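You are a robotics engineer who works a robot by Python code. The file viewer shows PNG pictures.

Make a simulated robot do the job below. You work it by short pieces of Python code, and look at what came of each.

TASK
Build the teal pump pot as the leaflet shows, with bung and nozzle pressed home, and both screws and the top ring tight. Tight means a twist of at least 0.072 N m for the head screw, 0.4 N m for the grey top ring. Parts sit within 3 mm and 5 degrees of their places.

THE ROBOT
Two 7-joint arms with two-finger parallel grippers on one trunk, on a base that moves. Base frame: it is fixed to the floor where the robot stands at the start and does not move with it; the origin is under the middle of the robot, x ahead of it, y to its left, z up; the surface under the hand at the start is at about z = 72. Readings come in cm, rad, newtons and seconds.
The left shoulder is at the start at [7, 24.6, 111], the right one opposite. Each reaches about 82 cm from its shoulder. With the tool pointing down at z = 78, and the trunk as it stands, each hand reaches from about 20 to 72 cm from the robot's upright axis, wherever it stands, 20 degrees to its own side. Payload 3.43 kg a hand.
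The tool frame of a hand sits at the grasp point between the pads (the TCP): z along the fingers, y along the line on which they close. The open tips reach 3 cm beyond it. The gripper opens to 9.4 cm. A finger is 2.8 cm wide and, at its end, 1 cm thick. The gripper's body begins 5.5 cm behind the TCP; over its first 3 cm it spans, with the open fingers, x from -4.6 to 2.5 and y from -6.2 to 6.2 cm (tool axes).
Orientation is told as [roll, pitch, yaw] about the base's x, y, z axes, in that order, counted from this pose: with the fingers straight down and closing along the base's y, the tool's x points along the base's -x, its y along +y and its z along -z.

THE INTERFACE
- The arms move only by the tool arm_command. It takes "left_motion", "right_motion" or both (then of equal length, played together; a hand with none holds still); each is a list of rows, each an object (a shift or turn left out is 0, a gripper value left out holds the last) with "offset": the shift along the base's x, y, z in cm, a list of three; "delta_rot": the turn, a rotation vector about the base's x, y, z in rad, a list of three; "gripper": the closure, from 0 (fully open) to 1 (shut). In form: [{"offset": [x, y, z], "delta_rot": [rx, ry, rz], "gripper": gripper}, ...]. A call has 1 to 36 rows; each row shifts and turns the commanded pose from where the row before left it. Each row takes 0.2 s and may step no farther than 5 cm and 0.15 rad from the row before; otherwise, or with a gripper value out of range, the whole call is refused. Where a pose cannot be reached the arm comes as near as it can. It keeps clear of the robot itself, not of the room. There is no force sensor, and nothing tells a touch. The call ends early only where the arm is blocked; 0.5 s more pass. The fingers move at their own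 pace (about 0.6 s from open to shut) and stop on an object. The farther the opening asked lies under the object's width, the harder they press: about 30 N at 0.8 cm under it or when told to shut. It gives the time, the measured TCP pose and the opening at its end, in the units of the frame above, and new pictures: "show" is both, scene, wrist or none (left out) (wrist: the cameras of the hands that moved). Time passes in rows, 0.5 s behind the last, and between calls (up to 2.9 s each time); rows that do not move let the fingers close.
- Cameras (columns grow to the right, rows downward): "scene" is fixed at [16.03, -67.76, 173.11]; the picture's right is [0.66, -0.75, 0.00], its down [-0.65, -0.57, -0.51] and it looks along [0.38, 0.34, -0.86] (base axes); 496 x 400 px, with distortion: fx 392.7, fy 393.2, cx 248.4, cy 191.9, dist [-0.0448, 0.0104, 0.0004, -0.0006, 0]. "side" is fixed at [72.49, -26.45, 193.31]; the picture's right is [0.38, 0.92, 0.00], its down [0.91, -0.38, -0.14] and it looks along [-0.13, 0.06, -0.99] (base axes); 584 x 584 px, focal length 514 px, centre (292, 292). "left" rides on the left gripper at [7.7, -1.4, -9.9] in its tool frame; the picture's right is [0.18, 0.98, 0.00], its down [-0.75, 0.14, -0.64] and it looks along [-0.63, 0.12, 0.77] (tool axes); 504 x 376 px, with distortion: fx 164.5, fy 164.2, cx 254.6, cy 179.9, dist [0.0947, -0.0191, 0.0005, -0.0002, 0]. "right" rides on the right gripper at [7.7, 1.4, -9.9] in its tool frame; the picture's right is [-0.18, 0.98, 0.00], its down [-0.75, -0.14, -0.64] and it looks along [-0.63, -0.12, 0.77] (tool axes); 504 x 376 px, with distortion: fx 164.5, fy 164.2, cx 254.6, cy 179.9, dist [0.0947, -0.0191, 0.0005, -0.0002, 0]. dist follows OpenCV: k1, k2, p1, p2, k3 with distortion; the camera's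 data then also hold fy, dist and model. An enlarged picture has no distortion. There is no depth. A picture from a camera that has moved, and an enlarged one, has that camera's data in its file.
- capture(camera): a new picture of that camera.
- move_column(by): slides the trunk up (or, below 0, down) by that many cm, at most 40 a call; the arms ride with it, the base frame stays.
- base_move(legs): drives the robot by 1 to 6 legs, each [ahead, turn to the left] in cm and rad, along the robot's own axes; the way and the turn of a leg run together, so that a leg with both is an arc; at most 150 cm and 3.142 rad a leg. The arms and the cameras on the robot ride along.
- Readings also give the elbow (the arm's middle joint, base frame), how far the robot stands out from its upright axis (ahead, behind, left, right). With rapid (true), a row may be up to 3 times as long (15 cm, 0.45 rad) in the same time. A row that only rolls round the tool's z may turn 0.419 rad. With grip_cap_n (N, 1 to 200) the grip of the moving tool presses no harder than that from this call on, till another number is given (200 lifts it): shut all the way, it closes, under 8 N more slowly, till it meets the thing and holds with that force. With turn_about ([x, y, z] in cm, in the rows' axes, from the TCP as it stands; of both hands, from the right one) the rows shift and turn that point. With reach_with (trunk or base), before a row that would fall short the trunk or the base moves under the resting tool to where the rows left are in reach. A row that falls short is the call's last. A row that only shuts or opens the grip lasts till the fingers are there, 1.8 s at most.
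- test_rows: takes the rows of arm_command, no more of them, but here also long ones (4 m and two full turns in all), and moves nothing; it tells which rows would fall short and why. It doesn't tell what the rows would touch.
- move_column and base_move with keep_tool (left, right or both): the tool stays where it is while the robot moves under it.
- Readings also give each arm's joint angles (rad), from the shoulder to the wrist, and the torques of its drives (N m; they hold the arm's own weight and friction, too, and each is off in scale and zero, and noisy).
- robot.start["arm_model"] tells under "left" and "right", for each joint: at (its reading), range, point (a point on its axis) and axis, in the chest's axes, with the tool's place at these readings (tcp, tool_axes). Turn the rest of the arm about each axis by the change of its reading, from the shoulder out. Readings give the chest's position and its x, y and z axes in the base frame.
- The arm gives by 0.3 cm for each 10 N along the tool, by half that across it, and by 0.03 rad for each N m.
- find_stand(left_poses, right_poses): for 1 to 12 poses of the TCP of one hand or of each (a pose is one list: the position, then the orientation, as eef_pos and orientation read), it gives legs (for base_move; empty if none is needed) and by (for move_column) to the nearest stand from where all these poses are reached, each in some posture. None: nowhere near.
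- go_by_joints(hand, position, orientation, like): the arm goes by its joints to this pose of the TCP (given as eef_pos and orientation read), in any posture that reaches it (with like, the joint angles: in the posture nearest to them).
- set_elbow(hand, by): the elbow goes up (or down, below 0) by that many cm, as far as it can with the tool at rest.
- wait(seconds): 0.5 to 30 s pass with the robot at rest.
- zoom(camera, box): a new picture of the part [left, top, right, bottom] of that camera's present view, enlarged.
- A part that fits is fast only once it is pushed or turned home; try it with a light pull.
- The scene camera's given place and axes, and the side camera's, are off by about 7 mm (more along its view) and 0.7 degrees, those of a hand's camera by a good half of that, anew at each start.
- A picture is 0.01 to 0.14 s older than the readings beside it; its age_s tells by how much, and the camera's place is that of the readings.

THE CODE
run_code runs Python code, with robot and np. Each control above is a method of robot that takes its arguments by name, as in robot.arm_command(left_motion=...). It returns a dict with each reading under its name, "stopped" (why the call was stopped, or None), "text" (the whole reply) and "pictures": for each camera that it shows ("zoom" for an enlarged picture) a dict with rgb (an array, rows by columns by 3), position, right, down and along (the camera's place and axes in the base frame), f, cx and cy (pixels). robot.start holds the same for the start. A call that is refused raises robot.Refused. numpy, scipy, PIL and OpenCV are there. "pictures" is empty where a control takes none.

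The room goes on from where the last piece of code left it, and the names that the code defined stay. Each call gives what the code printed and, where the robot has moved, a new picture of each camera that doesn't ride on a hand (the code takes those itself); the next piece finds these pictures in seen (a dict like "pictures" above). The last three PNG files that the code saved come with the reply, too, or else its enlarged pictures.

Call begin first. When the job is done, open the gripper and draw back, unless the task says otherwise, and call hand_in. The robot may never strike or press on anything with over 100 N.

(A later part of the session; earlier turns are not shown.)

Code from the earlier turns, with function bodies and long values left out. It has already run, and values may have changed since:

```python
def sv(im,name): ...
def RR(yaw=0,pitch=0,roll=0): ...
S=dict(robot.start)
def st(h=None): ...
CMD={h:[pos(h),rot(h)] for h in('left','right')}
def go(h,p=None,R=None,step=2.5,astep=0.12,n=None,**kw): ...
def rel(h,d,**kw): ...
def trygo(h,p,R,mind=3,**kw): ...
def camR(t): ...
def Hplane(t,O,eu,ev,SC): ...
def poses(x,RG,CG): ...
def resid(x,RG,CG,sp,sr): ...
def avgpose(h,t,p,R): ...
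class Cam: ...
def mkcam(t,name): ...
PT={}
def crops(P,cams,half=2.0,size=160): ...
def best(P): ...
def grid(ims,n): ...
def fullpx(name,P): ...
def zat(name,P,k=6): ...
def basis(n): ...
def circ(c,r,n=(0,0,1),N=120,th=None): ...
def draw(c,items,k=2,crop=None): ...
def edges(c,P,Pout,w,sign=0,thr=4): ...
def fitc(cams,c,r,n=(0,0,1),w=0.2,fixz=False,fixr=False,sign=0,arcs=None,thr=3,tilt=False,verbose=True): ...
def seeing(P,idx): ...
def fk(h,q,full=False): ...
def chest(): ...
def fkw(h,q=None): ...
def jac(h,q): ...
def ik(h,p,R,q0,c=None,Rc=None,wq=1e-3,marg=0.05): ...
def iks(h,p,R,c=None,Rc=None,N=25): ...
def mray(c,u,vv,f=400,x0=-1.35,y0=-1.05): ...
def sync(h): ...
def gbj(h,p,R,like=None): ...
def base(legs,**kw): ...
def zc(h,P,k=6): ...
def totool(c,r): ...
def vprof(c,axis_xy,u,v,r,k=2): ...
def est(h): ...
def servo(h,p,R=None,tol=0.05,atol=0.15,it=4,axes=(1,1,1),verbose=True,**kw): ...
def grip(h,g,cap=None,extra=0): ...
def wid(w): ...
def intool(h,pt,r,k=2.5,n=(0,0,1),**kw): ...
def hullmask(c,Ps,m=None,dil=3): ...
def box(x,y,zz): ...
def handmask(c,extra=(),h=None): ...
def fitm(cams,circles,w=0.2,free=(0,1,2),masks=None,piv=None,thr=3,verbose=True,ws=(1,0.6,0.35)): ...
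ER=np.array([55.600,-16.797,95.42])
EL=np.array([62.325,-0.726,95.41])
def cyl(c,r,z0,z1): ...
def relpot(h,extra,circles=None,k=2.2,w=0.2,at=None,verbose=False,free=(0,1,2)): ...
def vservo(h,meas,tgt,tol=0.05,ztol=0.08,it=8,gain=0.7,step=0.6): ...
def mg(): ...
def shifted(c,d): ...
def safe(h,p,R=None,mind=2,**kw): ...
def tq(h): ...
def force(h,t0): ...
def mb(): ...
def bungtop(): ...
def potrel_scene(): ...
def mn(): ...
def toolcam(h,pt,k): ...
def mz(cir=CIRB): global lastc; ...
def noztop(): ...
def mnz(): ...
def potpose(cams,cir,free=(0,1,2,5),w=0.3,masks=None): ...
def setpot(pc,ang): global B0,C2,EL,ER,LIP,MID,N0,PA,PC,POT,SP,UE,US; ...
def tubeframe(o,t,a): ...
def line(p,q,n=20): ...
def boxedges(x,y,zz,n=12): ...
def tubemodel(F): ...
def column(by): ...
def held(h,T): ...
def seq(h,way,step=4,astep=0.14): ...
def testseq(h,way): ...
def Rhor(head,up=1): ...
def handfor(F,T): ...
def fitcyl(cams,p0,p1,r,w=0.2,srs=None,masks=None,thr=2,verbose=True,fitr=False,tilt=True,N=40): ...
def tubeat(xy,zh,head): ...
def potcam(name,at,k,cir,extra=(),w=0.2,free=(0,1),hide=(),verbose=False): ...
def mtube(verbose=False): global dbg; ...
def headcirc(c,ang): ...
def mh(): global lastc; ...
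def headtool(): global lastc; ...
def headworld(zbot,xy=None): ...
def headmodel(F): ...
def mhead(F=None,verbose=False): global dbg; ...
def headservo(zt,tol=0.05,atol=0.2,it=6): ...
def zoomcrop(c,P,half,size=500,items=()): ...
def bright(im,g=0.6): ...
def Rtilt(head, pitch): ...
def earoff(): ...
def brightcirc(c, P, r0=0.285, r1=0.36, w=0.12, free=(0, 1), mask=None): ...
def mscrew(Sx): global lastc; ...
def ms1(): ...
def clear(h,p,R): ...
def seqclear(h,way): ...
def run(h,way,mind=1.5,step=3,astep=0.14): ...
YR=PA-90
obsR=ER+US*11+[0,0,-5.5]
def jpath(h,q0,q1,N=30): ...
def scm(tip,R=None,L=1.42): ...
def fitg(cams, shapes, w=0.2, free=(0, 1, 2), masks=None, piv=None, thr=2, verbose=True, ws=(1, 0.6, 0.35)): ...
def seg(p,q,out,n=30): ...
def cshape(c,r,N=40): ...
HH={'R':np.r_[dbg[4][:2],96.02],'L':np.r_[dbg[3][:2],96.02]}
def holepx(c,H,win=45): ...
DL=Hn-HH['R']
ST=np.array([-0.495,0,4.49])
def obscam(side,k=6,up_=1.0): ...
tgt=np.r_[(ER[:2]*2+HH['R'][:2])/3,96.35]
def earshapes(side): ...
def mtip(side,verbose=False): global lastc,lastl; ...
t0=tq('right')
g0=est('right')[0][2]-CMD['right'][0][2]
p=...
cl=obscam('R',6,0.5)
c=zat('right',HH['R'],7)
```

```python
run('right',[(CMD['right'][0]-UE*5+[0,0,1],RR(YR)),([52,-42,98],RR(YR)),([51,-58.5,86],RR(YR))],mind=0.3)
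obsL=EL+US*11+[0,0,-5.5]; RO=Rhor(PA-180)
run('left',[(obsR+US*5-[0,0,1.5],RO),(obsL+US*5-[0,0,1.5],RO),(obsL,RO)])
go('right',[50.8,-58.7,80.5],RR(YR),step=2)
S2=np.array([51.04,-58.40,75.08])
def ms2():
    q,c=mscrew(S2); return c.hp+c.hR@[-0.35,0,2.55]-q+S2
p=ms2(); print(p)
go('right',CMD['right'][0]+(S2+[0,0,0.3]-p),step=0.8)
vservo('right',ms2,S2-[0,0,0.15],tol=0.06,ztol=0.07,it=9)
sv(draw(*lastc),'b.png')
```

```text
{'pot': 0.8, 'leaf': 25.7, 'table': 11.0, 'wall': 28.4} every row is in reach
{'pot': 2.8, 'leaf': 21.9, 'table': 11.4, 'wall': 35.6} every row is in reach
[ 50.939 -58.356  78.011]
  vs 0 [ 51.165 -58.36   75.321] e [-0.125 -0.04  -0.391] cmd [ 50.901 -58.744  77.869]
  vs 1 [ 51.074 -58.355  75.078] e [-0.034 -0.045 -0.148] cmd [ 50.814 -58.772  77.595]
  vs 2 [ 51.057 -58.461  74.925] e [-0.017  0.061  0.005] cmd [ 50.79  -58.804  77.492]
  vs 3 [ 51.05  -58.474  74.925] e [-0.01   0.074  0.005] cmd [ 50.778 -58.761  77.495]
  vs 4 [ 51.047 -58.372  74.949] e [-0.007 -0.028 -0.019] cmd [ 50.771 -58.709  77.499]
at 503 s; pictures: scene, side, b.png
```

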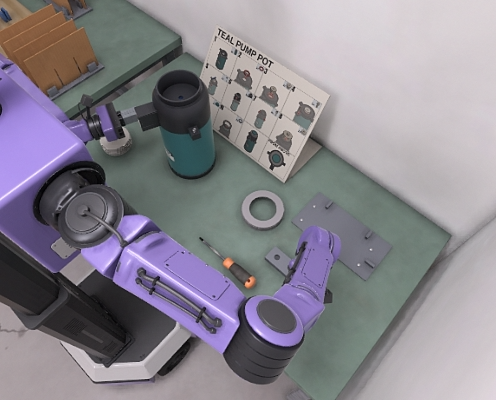

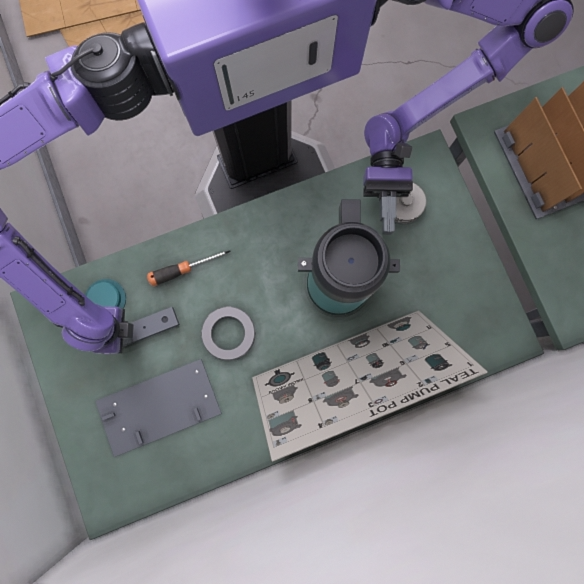

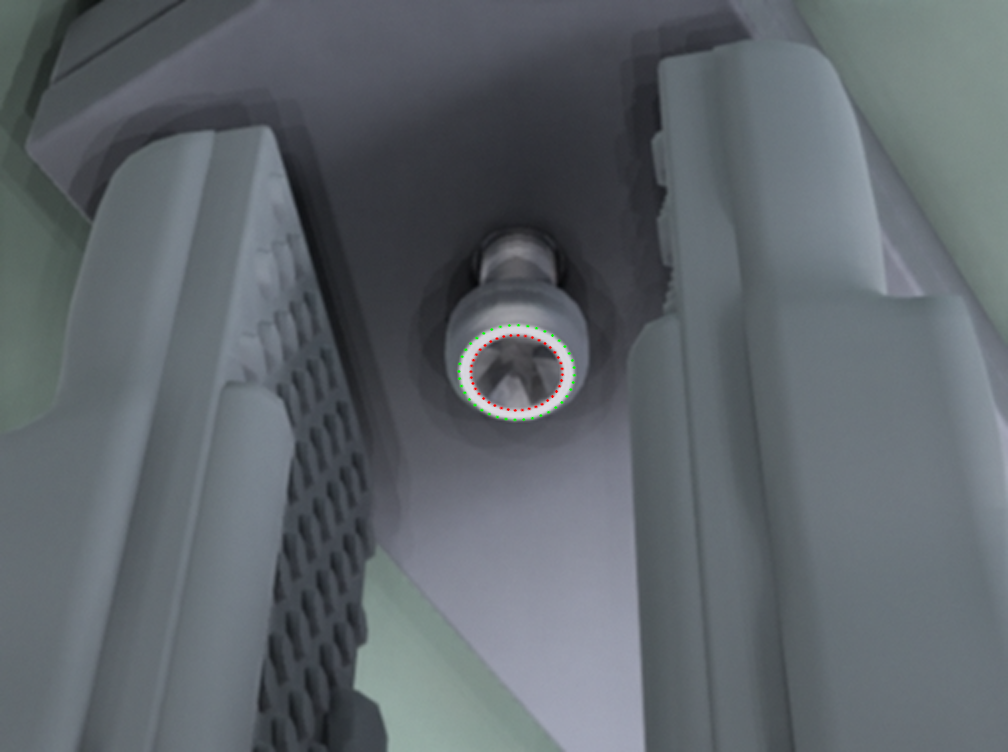

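```python
w=grip('right',1,cap=15); print(w); assert 0.7<w<0.9
rel('right',[0,0,1.2],step=0.3); rel('right',[0,0,2],step=0.7); print(S['right_grip_width'])
YL=YR+180; RL_=RR(YL)
pL=HH['L']+[0,0,1.0]-RL_@ST
run('right',[([53,-45,100],RR(YR)),([56,-26,112],RR(130)),([60,-8,113],RR(200)),(pL+UE*1.5+[0,0,11],RL_),(pL+UE*1.5+[0,0,1],RL_)],mind=1.5)
go('right',pL+UE*0.3,RL_,step=0.8); st()
hp,hR=est('right'); tip=hp+hR@ST; print(tip)
cl=zat('left',HH['L']+[0,0,1],6); sv(bright(draw(cl,scm(tip,hR)+[circ(HH['L'],0.341,N=16)]),0.8),'a.png')
cr=zat('right',HH['L'],6); sv(bright(draw(cr,scm(tip,hR)+[circ(HH['L'],0.341,N=16)]+[s[0] for s in earshapes('L')]),0.8),'b.png')
```

```text
0.8
0.8
{'pot': 2.1, 'leaf': 19.5, 'table': 5.7, 'wall': 19.3} every row is in reach
left [52.4   3.61 89.99] [-80.27  89.95  76.26] w 0.02 q [ 0.747  1.101  1.218  2.218  2.197 -1.358 -0.639] tq [ 4.94  1.84  3.68  5.28 -0.9  -0.5  -0.01] elb [31.06, 39.09, 108.04]
right [ 62.86  -0.1  101.45] [   0.17   -0.06 -113.67] w 0.8 q [ 1.393 -0.033  1.791  1.269 -1.072 -2.145 -2.293] tq [15.53 -1.82  7.74  1.13  0.05 -0.01 -0.03] elb [50.11, -30.97, 116.05]
[62.662 -0.616 96.926]
at 515 s; pictures: scene, side, a.png, b.png
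```

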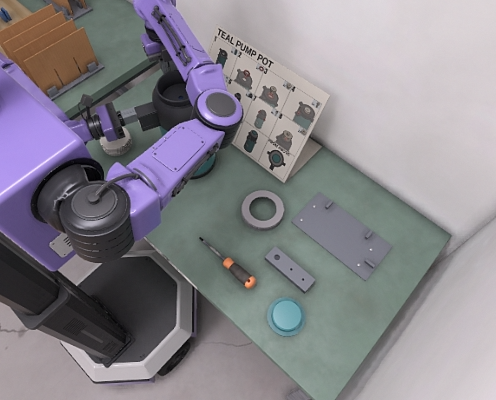

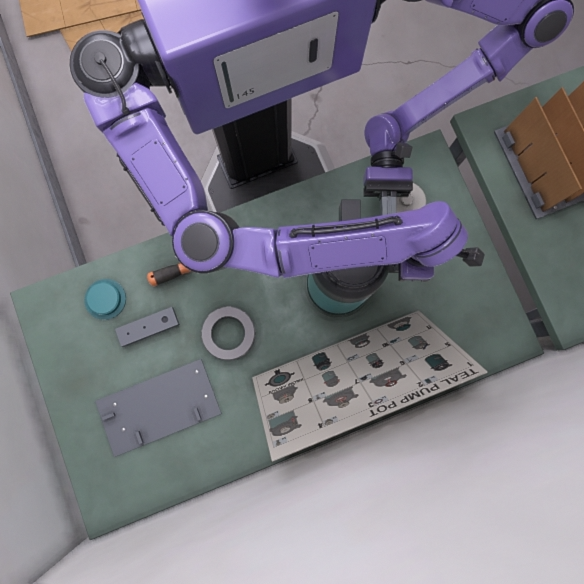

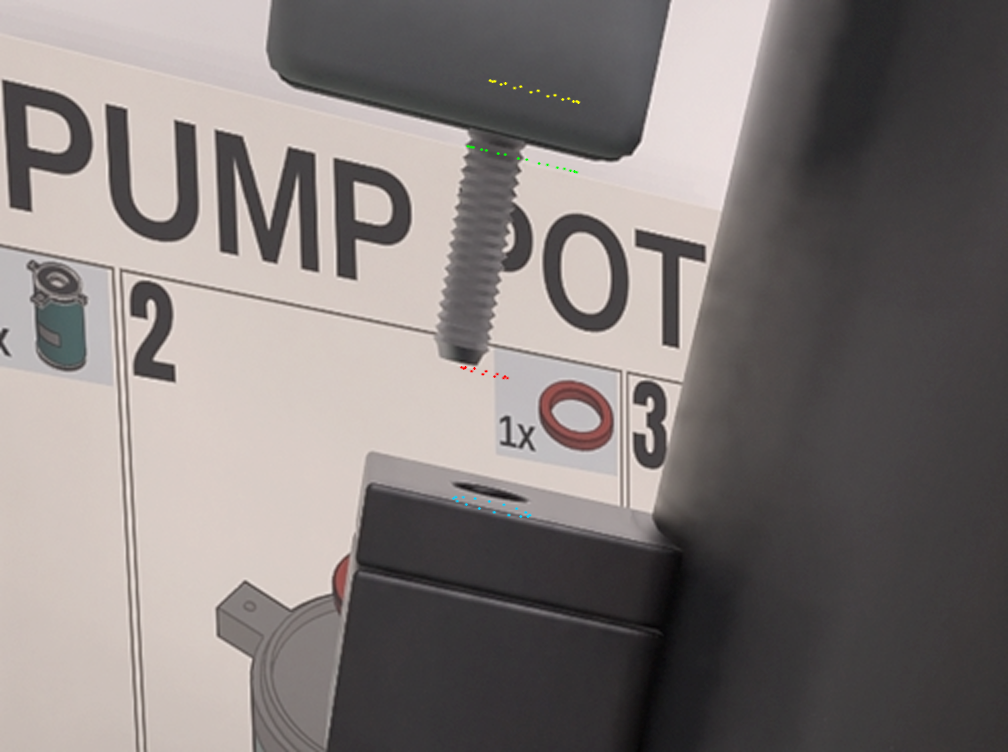

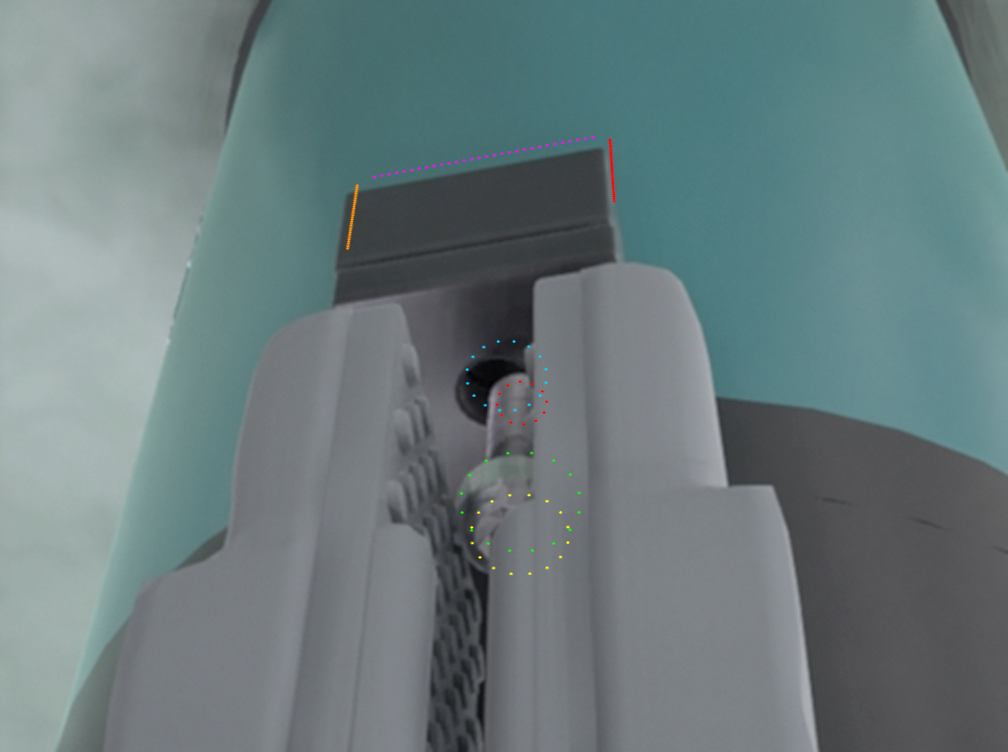

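```python
o,d=cl.ray(490.5,491,2); Hn=o+d*((HH['L']-o)@US)/(d@US); DL=Hn-HH['L']; print('left cam offset',DL)
clc=shifted(cl,DL)
x,P=fitg([cr],earshapes('L'),w=0.2,free=(0,1)); hp=cr.hp-x[:3]; hR=cr.hR; n=hR[:,1]
o,d=clc.ray(459,361,2); tipw=o+d*((hp-o)@n)/(d@n); print(tipw,hR.T@(tipw-hp))
ST=hR.T@(tipw-hp); ST[1]=-0.035
print(mtip('L',True))
tgt=np.r_[(EL[:2]*2+HH['L'][:2])/3,96.35]
okk=vservo('right',lambda:mtip('L'),tgt,tol=0.05,ztol=0.12,it=12,gain=0.6)
p=mtip('L',True); sv(bright(draw(*lastc),0.8),'a.png'); sv(bright(draw(lastl,scm(p)+[circ(HH['L'],0.341,N=16)]),0.8),'b.png')
```

```text
left cam offset [0.012 0.028 0.107]
fitg d [-0.111 -0.071  0.   ] deg [0. 0. 0.] n [28, 28, 28] med px 0.22
[62.806 -0.471 96.851] [-0.413  0.     4.565]
fitg d [-0.108 -0.072  0.   ] deg [0. 0. 0.] n [28, 0, 28] med px 0.09
cyl [62.519 -0.322 98.201] [62.519 -0.322 97.201] r 0.220 n [58, 50] med 0.52
right-cam tip [62.771 -0.455 96.851] with left [62.774 -0.448 96.851]
[62.774 -0.448 96.851]
  vs 0 [62.775 -0.448 96.851] e [-0.395 -0.313 -0.501] cmd [ 62.704  -0.048 101.51 ]
  vs 1 [62.546 -0.581 96.61 ] e [-0.166 -0.18  -0.26 ] cmd [ 62.467  -0.236 101.21 ]
  vs 2 [62.395 -0.736 96.498] e [-0.016 -0.025 -0.148] cmd [ 62.368  -0.344 101.054]
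  vs 3 [62.392 -0.7   96.378] e [-0.012 -0.061 -0.028] cmd [ 62.358  -0.359 100.965]
  vs 4 [62.317 -0.763 96.233] e [0.063 0.002 0.117] cmd [ 62.351  -0.396 100.948]
  vs 5 [62.36  -0.768 96.229] e [0.019 0.007 0.121] cmd [ 62.389  -0.395 101.018]
  vs 6 [62.357 -0.736 96.409] e [ 0.023 -0.025 -0.059] cmd [ 62.4    -0.391 101.091]
fitg d [ 0.112 -0.04   0.   ] deg [0. 0. 0.] n [0, 24, 23] med px 0.09
cyl [58.333  1.348 97.759] [58.333  1.348 96.759] r 0.220 n [56, 35] med 0.50
right-cam tip [62.303 -0.862 96.409] with left [62.357 -0.736 96.409]
at 520 s; pictures: scene, side, a.png, b.png
```

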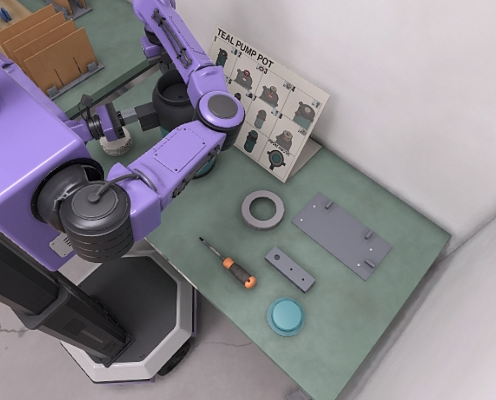

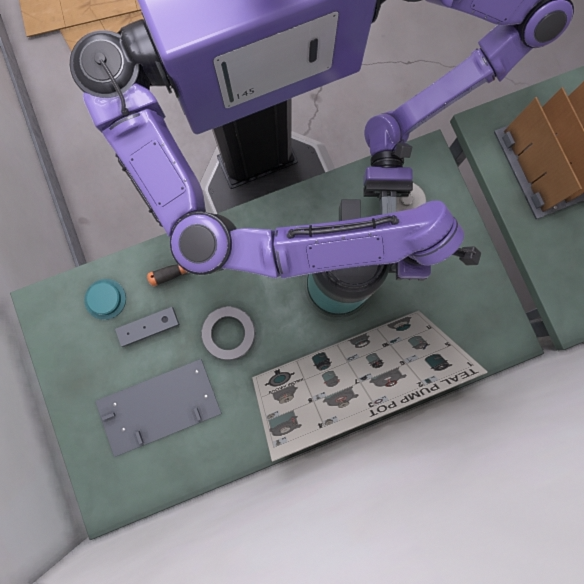

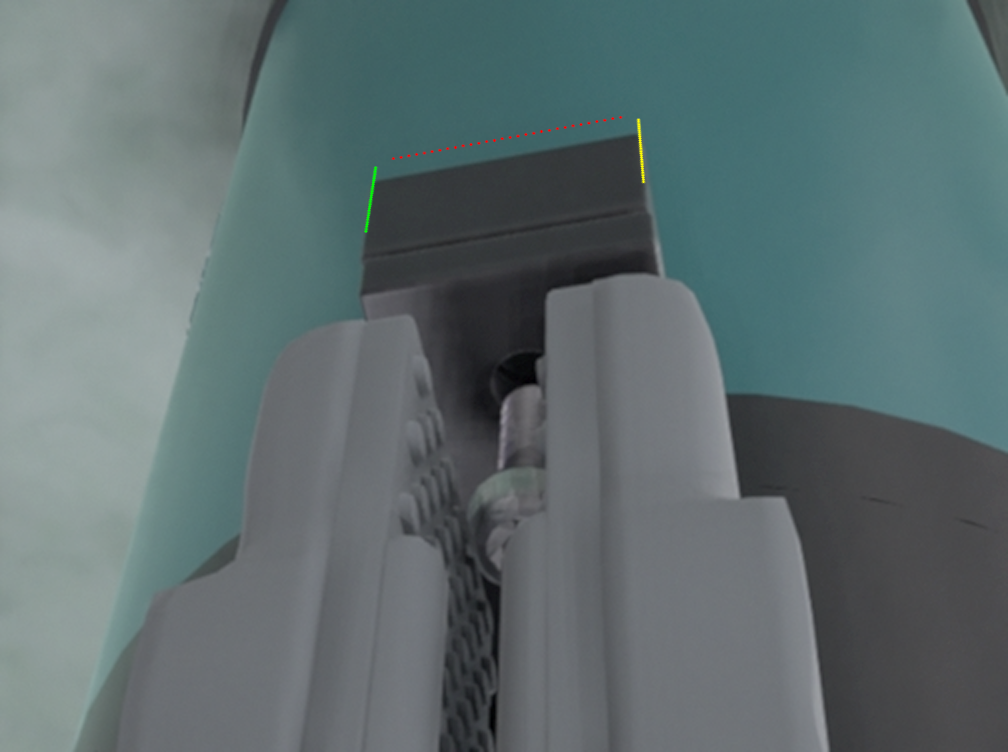

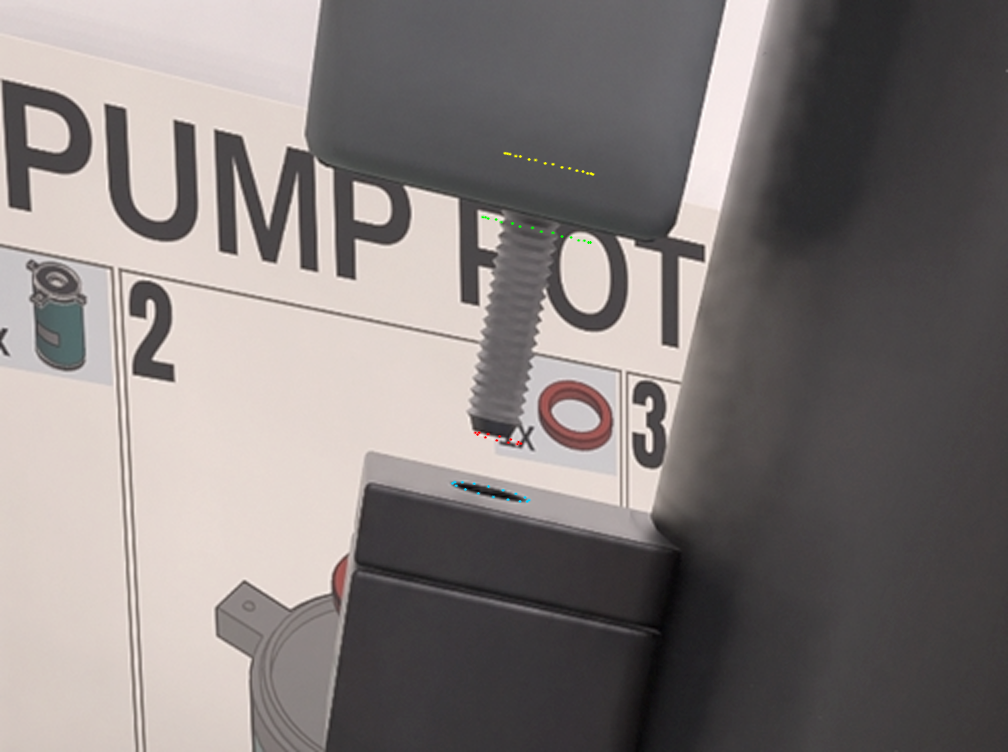

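```python
def mtip(side,verbose=False):
    c=zat('right',HH[side],6); m=handmask(c,[cyl(ST,0.5,2.2,3),cyl(ST,0.3,3,4.6)])
    x,P=fitg([c],earshapes(side),w=0.25,free=(0,1),masks=[m],verbose=verbose,ws=(1,0.6,0.35,0.25))
    global lastc,lastl; lastc=(c,P); lastl=obscam(side)
    return c.hp+c.hR@ST-x[:3]
t0=tq('right'); g0=est('right')[0][2]-CMD['right'][0][2]
p=mtip('L',True); print(p,(p-EL)@US,(p-EL)@UE)
for k in range(18):
    e=tgt[:2]-p[:2]; dz=-0.16 if (np.linalg.norm(e)<0.1 or p[2]<95.9) else 0
    rel('right',[0.5*e[0],0.5*e[1],dz]); p=mtip('L'); F_=force('right',t0); give=est('right')[0][2]-CMD['right'][0][2]-g0
    print(p,'e US %.3f UE %.3f'%((p-EL)@US,(p-EL)@UE),'give %.2f'%give,F_)
    if give>0.25 or F_[2]>6 or p[2]<94.98: break
sv(bright(draw(lastl,[circ(HH['L'],0.341,N=16)]),0.8),'b.png')
```

```text
fitg d [-0.017 -0.172  0.   ] deg [0. 0. 0.] n [28, 28, 28] med px 0.25
[62.431 -0.73  96.409] -0.04325365344888576 0.043155258309365285
[62.278 -0.802 96.27 ] e US 0.069 UE -0.084 give 0.02 [-0.459 -0.216 -0.552]
[62.309 -0.755 96.295] e US 0.059 UE -0.028 give 0.05 [ 0.175  0.574 -1.81 ]
[62.42  -0.727 96.097] e US -0.032 UE 0.041 give 0.01 [-0.936 -0.965  0.064]
[62.342 -0.7   95.98 ] e US 0.050 UE 0.035 give 0.05 [-0.746 -0.454  0.074]
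[62.269 -0.872 95.889] e US 0.050 UE -0.152 give 0.12 [-0.969 -0.923 -0.001]
[62.418 -0.73  95.662] e US -0.031 UE 0.037 give 0.05 [-1.063 -0.995  0.698]
[62.247 -0.875 95.475] e US 0.069 UE -0.163 give 0.03 [-0.671 -0.629 -0.112]
[62.375 -0.896 95.373] e US -0.057 UE -0.132 give 0.08 [-1.253 -1.053  0.879]
[62.377 -0.893 95.366] e US -0.058 UE -0.128 give 0.24 [-0.625 -1.335  4.039]
[62.381 -0.566 94.94 ] e US 0.068 UE 0.173 give -0.03 [-1.32  -0.554 -0.489]
at 526 s; pictures: scene, side, b.png
```

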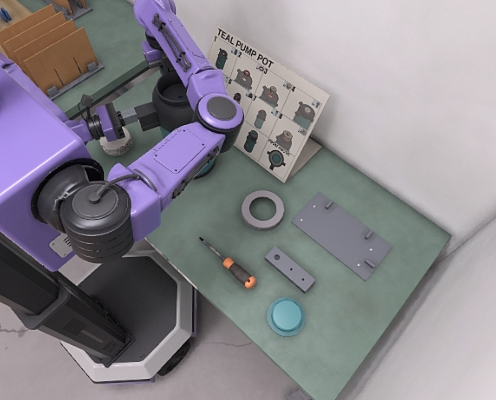

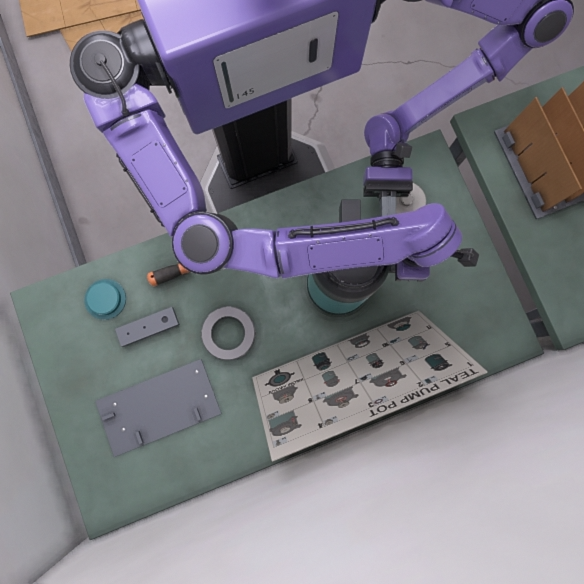

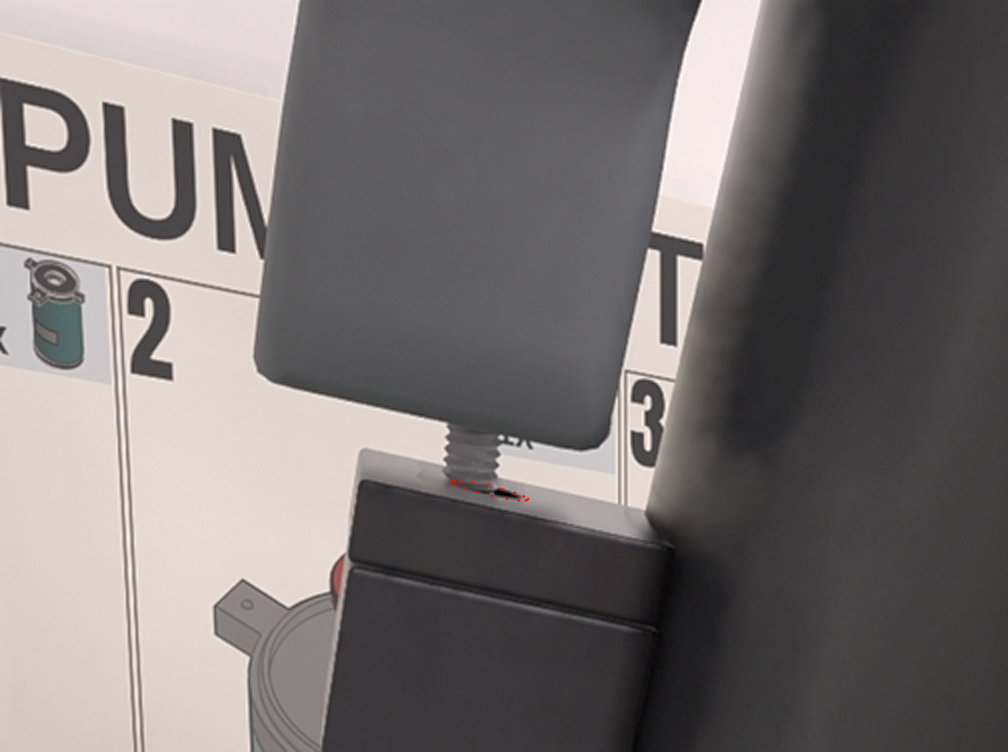

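```python
for k in range(6):
    e=EL[:2]-p[:2]
    if np.linalg.norm(e)<0.06: break
    rel('right',[0.45*e[0],0.45*e[1],0]); p=mtip('L'); F_=force('right',t0)
    print(p,'e US %.3f UE %.3f'%((p-EL)@US,(p-EL)@UE),F_)
sv(bright(draw(lastl,[circ(HH['L'],0.341,N=16)]),0.8),'a.png')
```

```text
[62.382 -0.564 94.944] e US 0.067 UE 0.176 [-1.876 -1.181 -0.751]
[62.395 -0.557 94.976] e US 0.058 UE 0.187 [-2.243  0.264 -0.845]
[62.412 -0.662 95.152] e US 0.001 UE 0.098 [-2.149  2.098 -0.944]
[62.454 -0.702 95.14 ] e US -0.053 UE 0.077 [-3.196  0.526  0.602]
[62.387 -0.714 95.064] e US 0.004 UE 0.040 [-1.288  2.04   0.971]
at 528 s; pictures: scene, side, a.png
```

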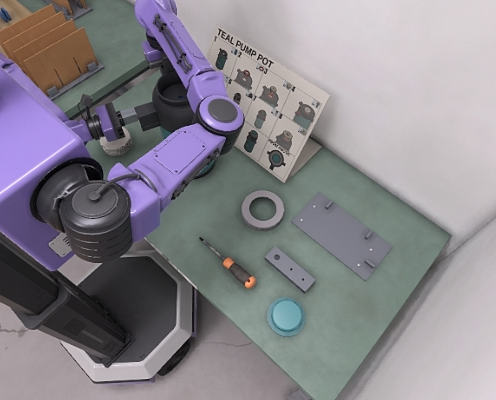

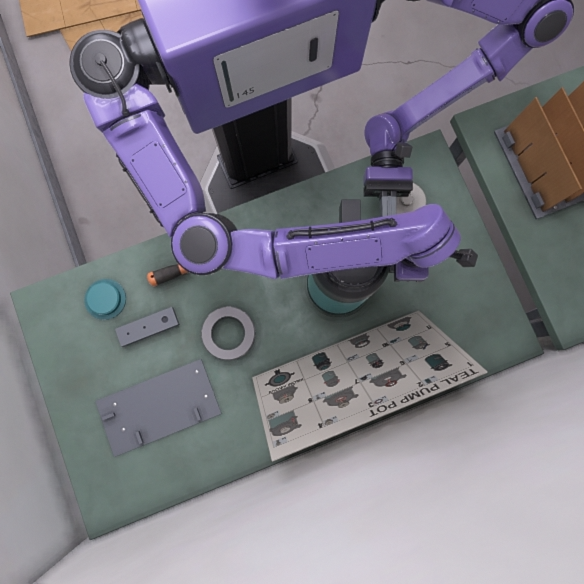

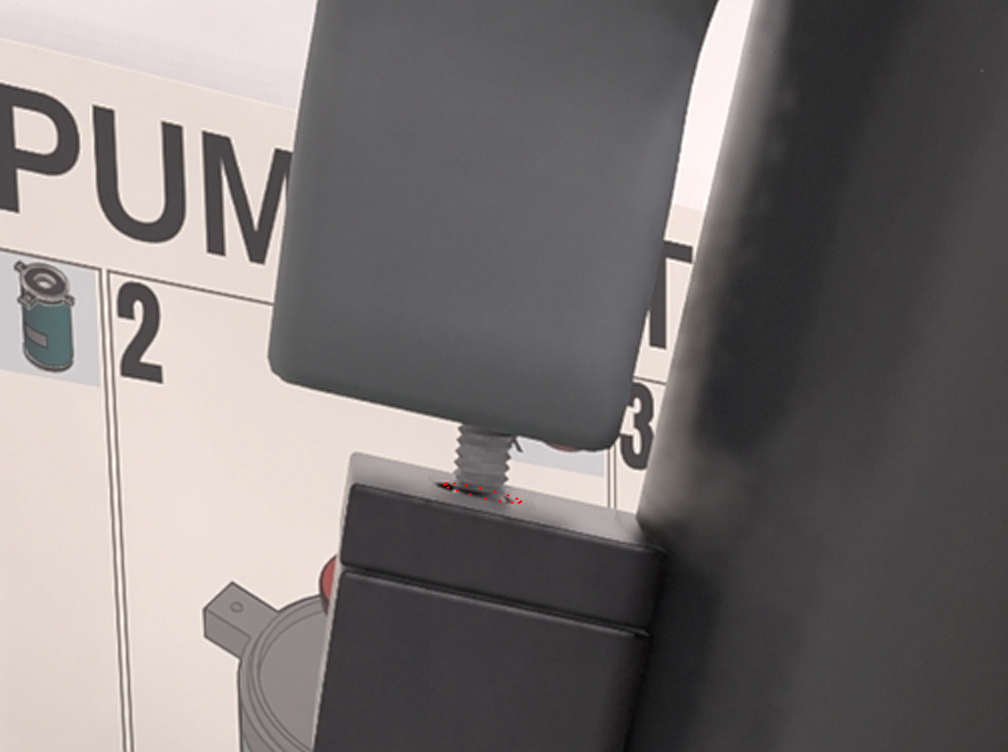

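```python
c=zat('right',HH['L'],8); tip=c.hp+c.hR@ST
sv(bright(draw(c,scm(tip,c.hR,1.6)),0.8),'a.png')
cl=zat('left',HH['L'],10); sv(bright(draw(cl,[line(HH['L']-[0,0,1],HH['L']+[0,0,1])]),0.7),'b.png')
print(S['right_grip_width'])
```

```text
0.79
at 528 s; pictures: a.png, b.png
```

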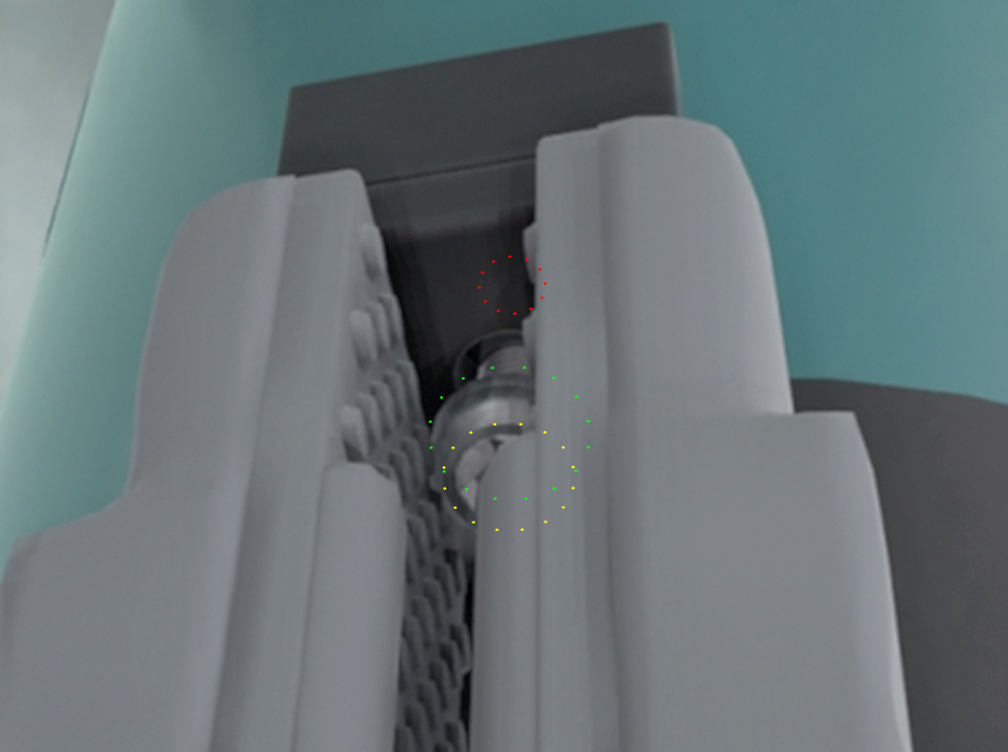

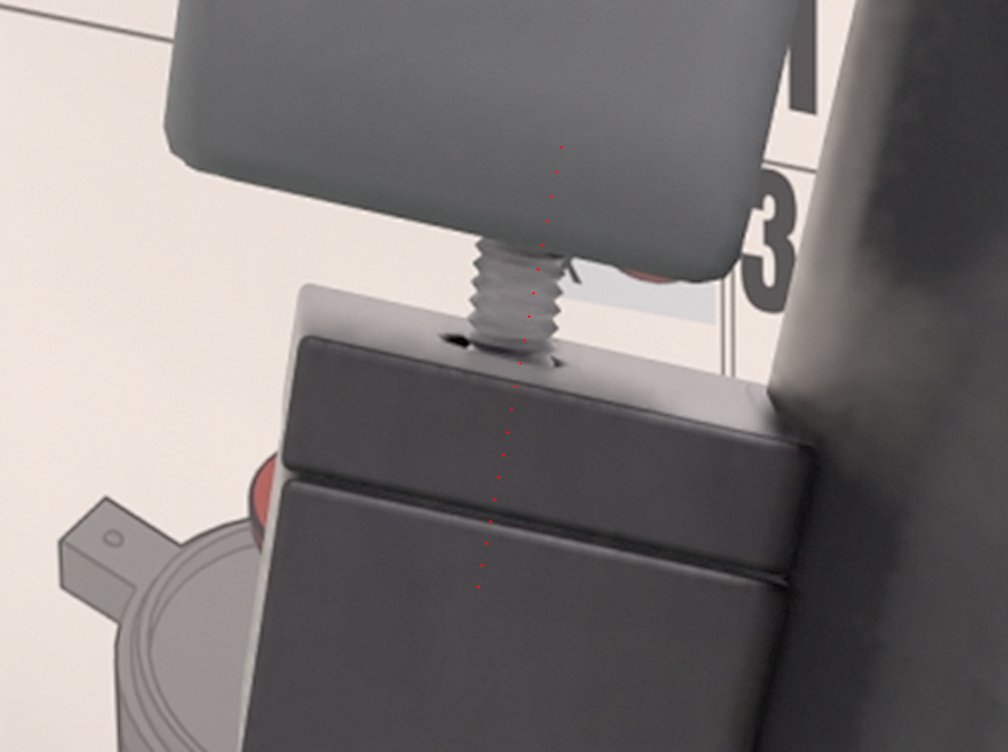

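```python
grip('right',wid(2.2)); rel('right',[0,0,3],step=0.6)
cl=zat('left',HH['L'],10); sv(bright(draw(cl,[line(HH['L']-[0,0,1],HH['L']+[0,0,1])]),0.8),'a.png')
c=zat('right',HH['L'],7); sv(bright(draw(c,[circ(HH['L'],0.341,N=16)]),0.8),'b.png')
```

```text
at 530 s; pictures: scene, side, a.png, b.png
```

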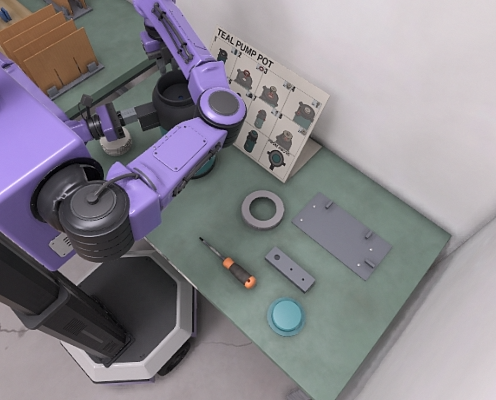

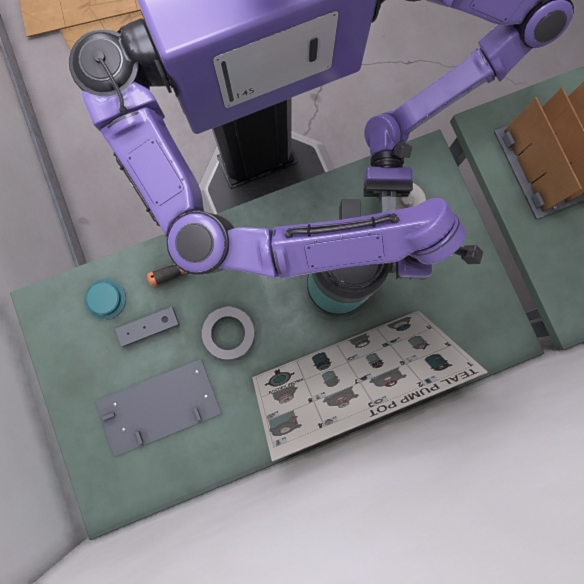

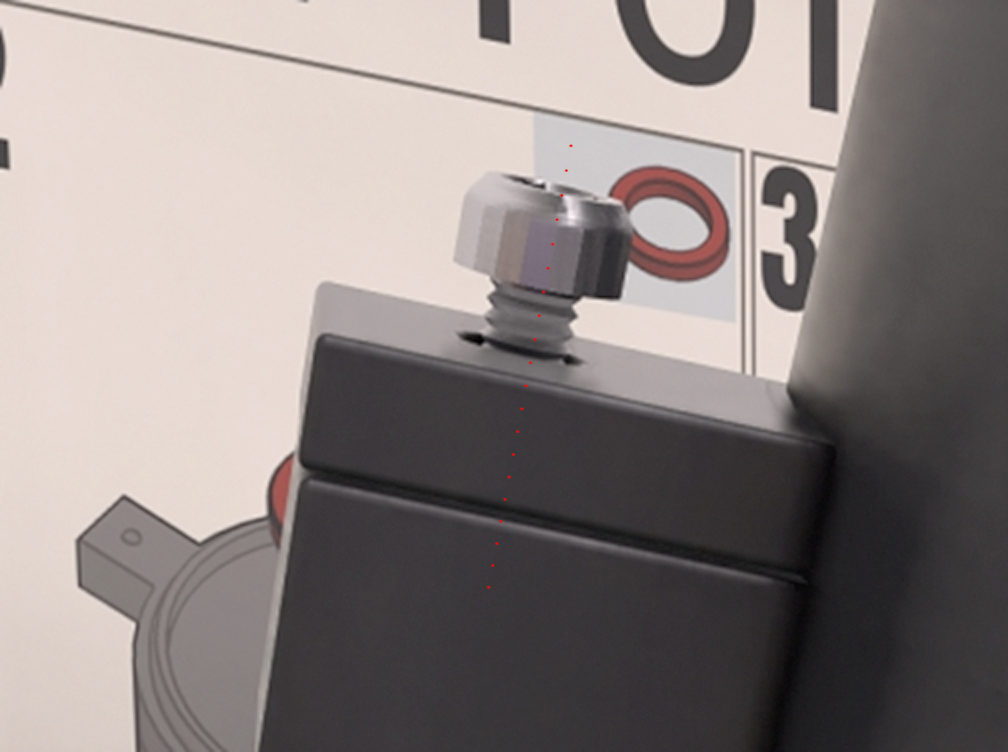

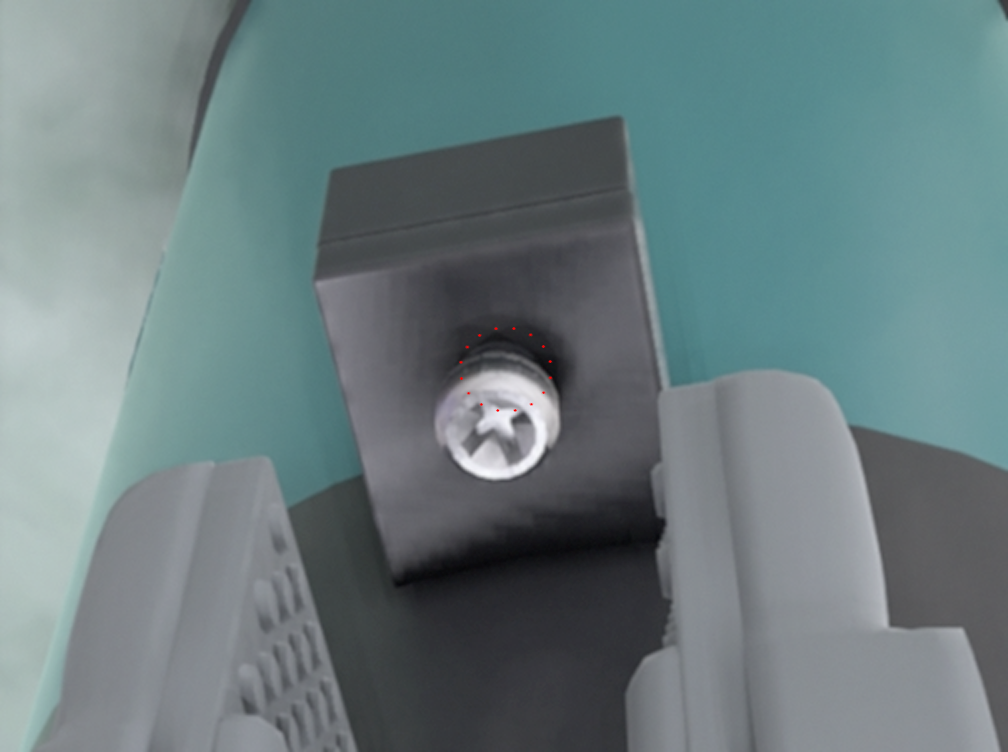

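```python
run('right',[(CMD['right'][0]+UE*1.5+[0,0,9],RR(YL)),([60,-8,113],RR(200)),([56,-28,112],RR(130)),([50,-44,92],RR(88))],mind=0.3)
grip('right',0)
run('right',[([44,-46,86],RR(88))]); st('right')
d1=zat('right',[41.3,-44,73.6],1.8); d2=zat('right',PT['sdtip'],6)
sv(draw(d1,[PT['sdtip'],PT['sdhole']]),'a.png');sv(draw(d2,[PT['sdtip']]),'b.png')
d3=zat('side',[41.3,-39,73],5); sv(draw(d3,[PT['sdtip']]),'c.png')
```

```text
{'pot': 0.5, 'leaf': 19.6, 'table': 17.0, 'wall': 19.4} every row is in reach
{'pot': 21.4, 'leaf': 22.8, 'table': 11.0, 'wall': 34.6} every row is in reach
right [ 44.25 -46.17  86.08] [ 0.11  0.11 87.89] w 9.39 q [ 1.637  1.747  0.942  2.356 -1.595 -1.414 -0.435] tq [ 3.48 -0.38  5.84  2.47 -0.11  0.11 -0.07] elb [19.26, -63.84, 118.64]
at 538 s; pictures: scene, side, a.png, b.png, c.png
```

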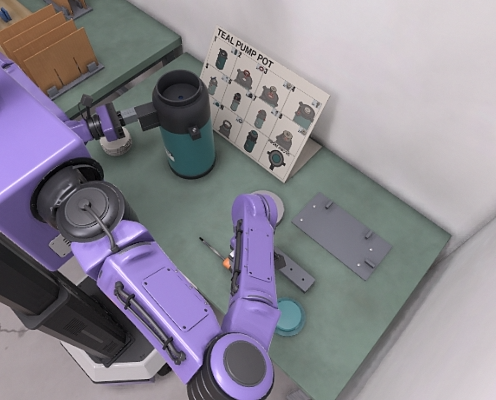

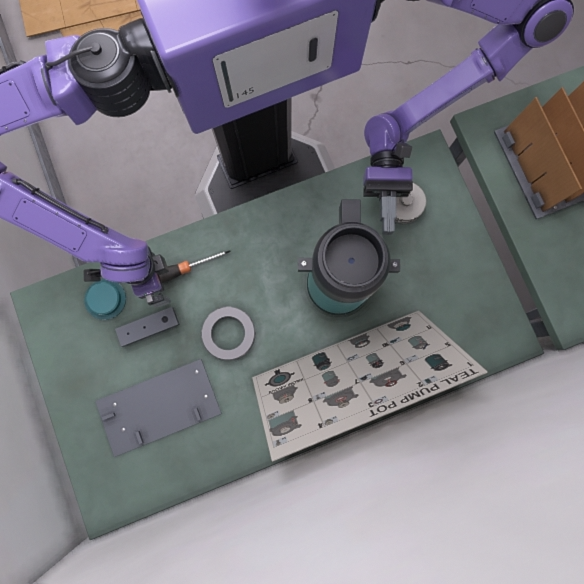

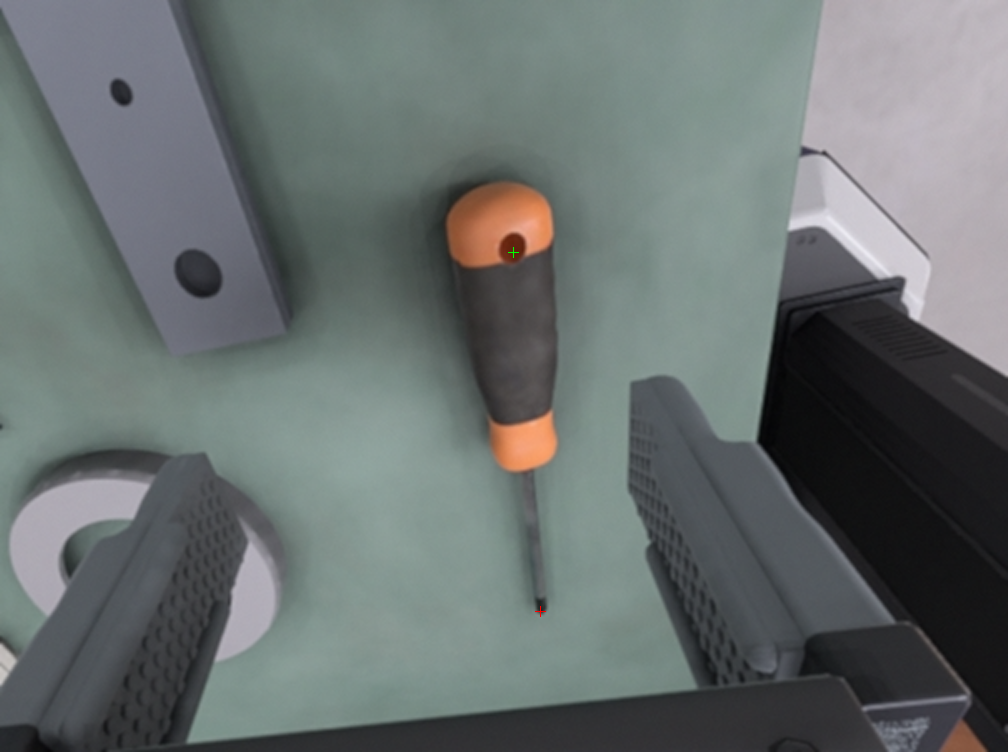

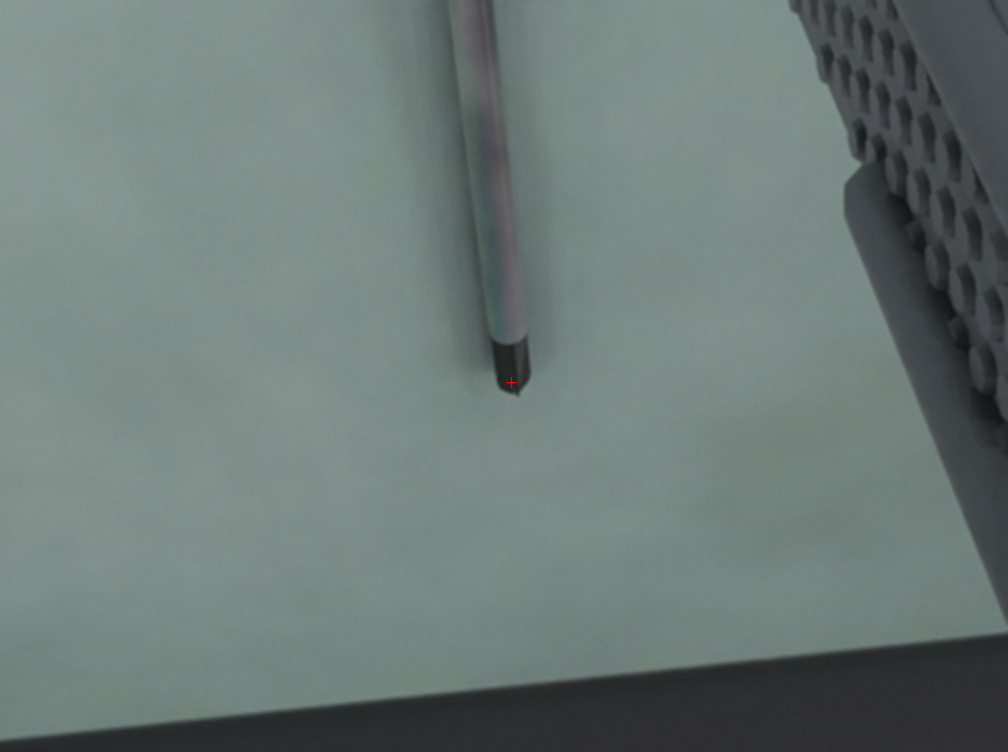

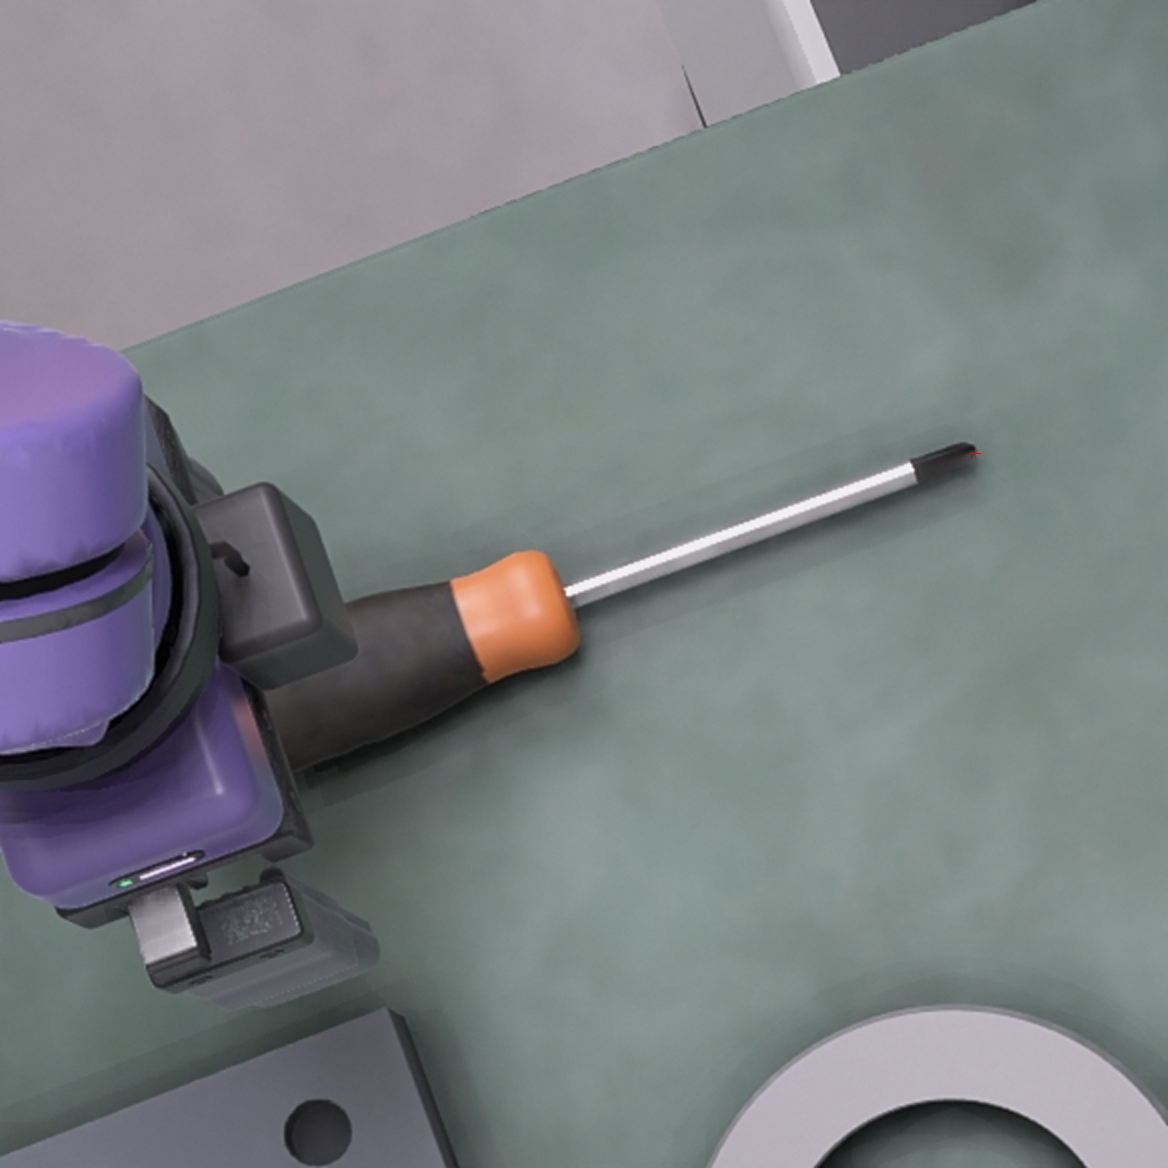

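```python
import inspect
st('right');st('left')
```

```text
right [ 44.25 -46.17  86.08] [ 0.11  0.11 87.89] w 9.39 q [ 1.637  1.747  0.942  2.356 -1.595 -1.414 -0.435] tq [ 3.48 -0.38  5.84  2.47 -0.11  0.11 -0.07] elb [19.26, -63.84, 118.64]
left [52.4   3.57 90.01] [-82.62  89.95  73.97] w 0.02 q [ 0.745  1.098  1.218  2.211  2.196 -1.36  -0.635] tq [ 4.77  2.18  3.93  5.15 -0.88 -0.54  0.  ] elb [31.64, 38.81, 108.54]
at 538 s; pictures: none, as the robot has not moved
```

```python
SDtip=np.array([41.71,-29.3,72.2]); SDrear=np.array([41.2,-49.5,73.9])
c1=zat('right',np.array([41.4,-42,73.5]),2)
c2=zat('side',np.array([41.4,-40,73.5]),4)
ax=[np.array([SDtip+(SDrear-SDtip)*s for s in np.linspace(0,1,21)])]
sv(draw(c1,ax),'a.png'); sv(draw(c2,ax),'b.png')
c3=zat('scene',np.array([50,-25,85]),1.5); sv(c3.rgb,'c.png')
```

```text
at 538 s; pictures: a.png, b.png, c.png
```

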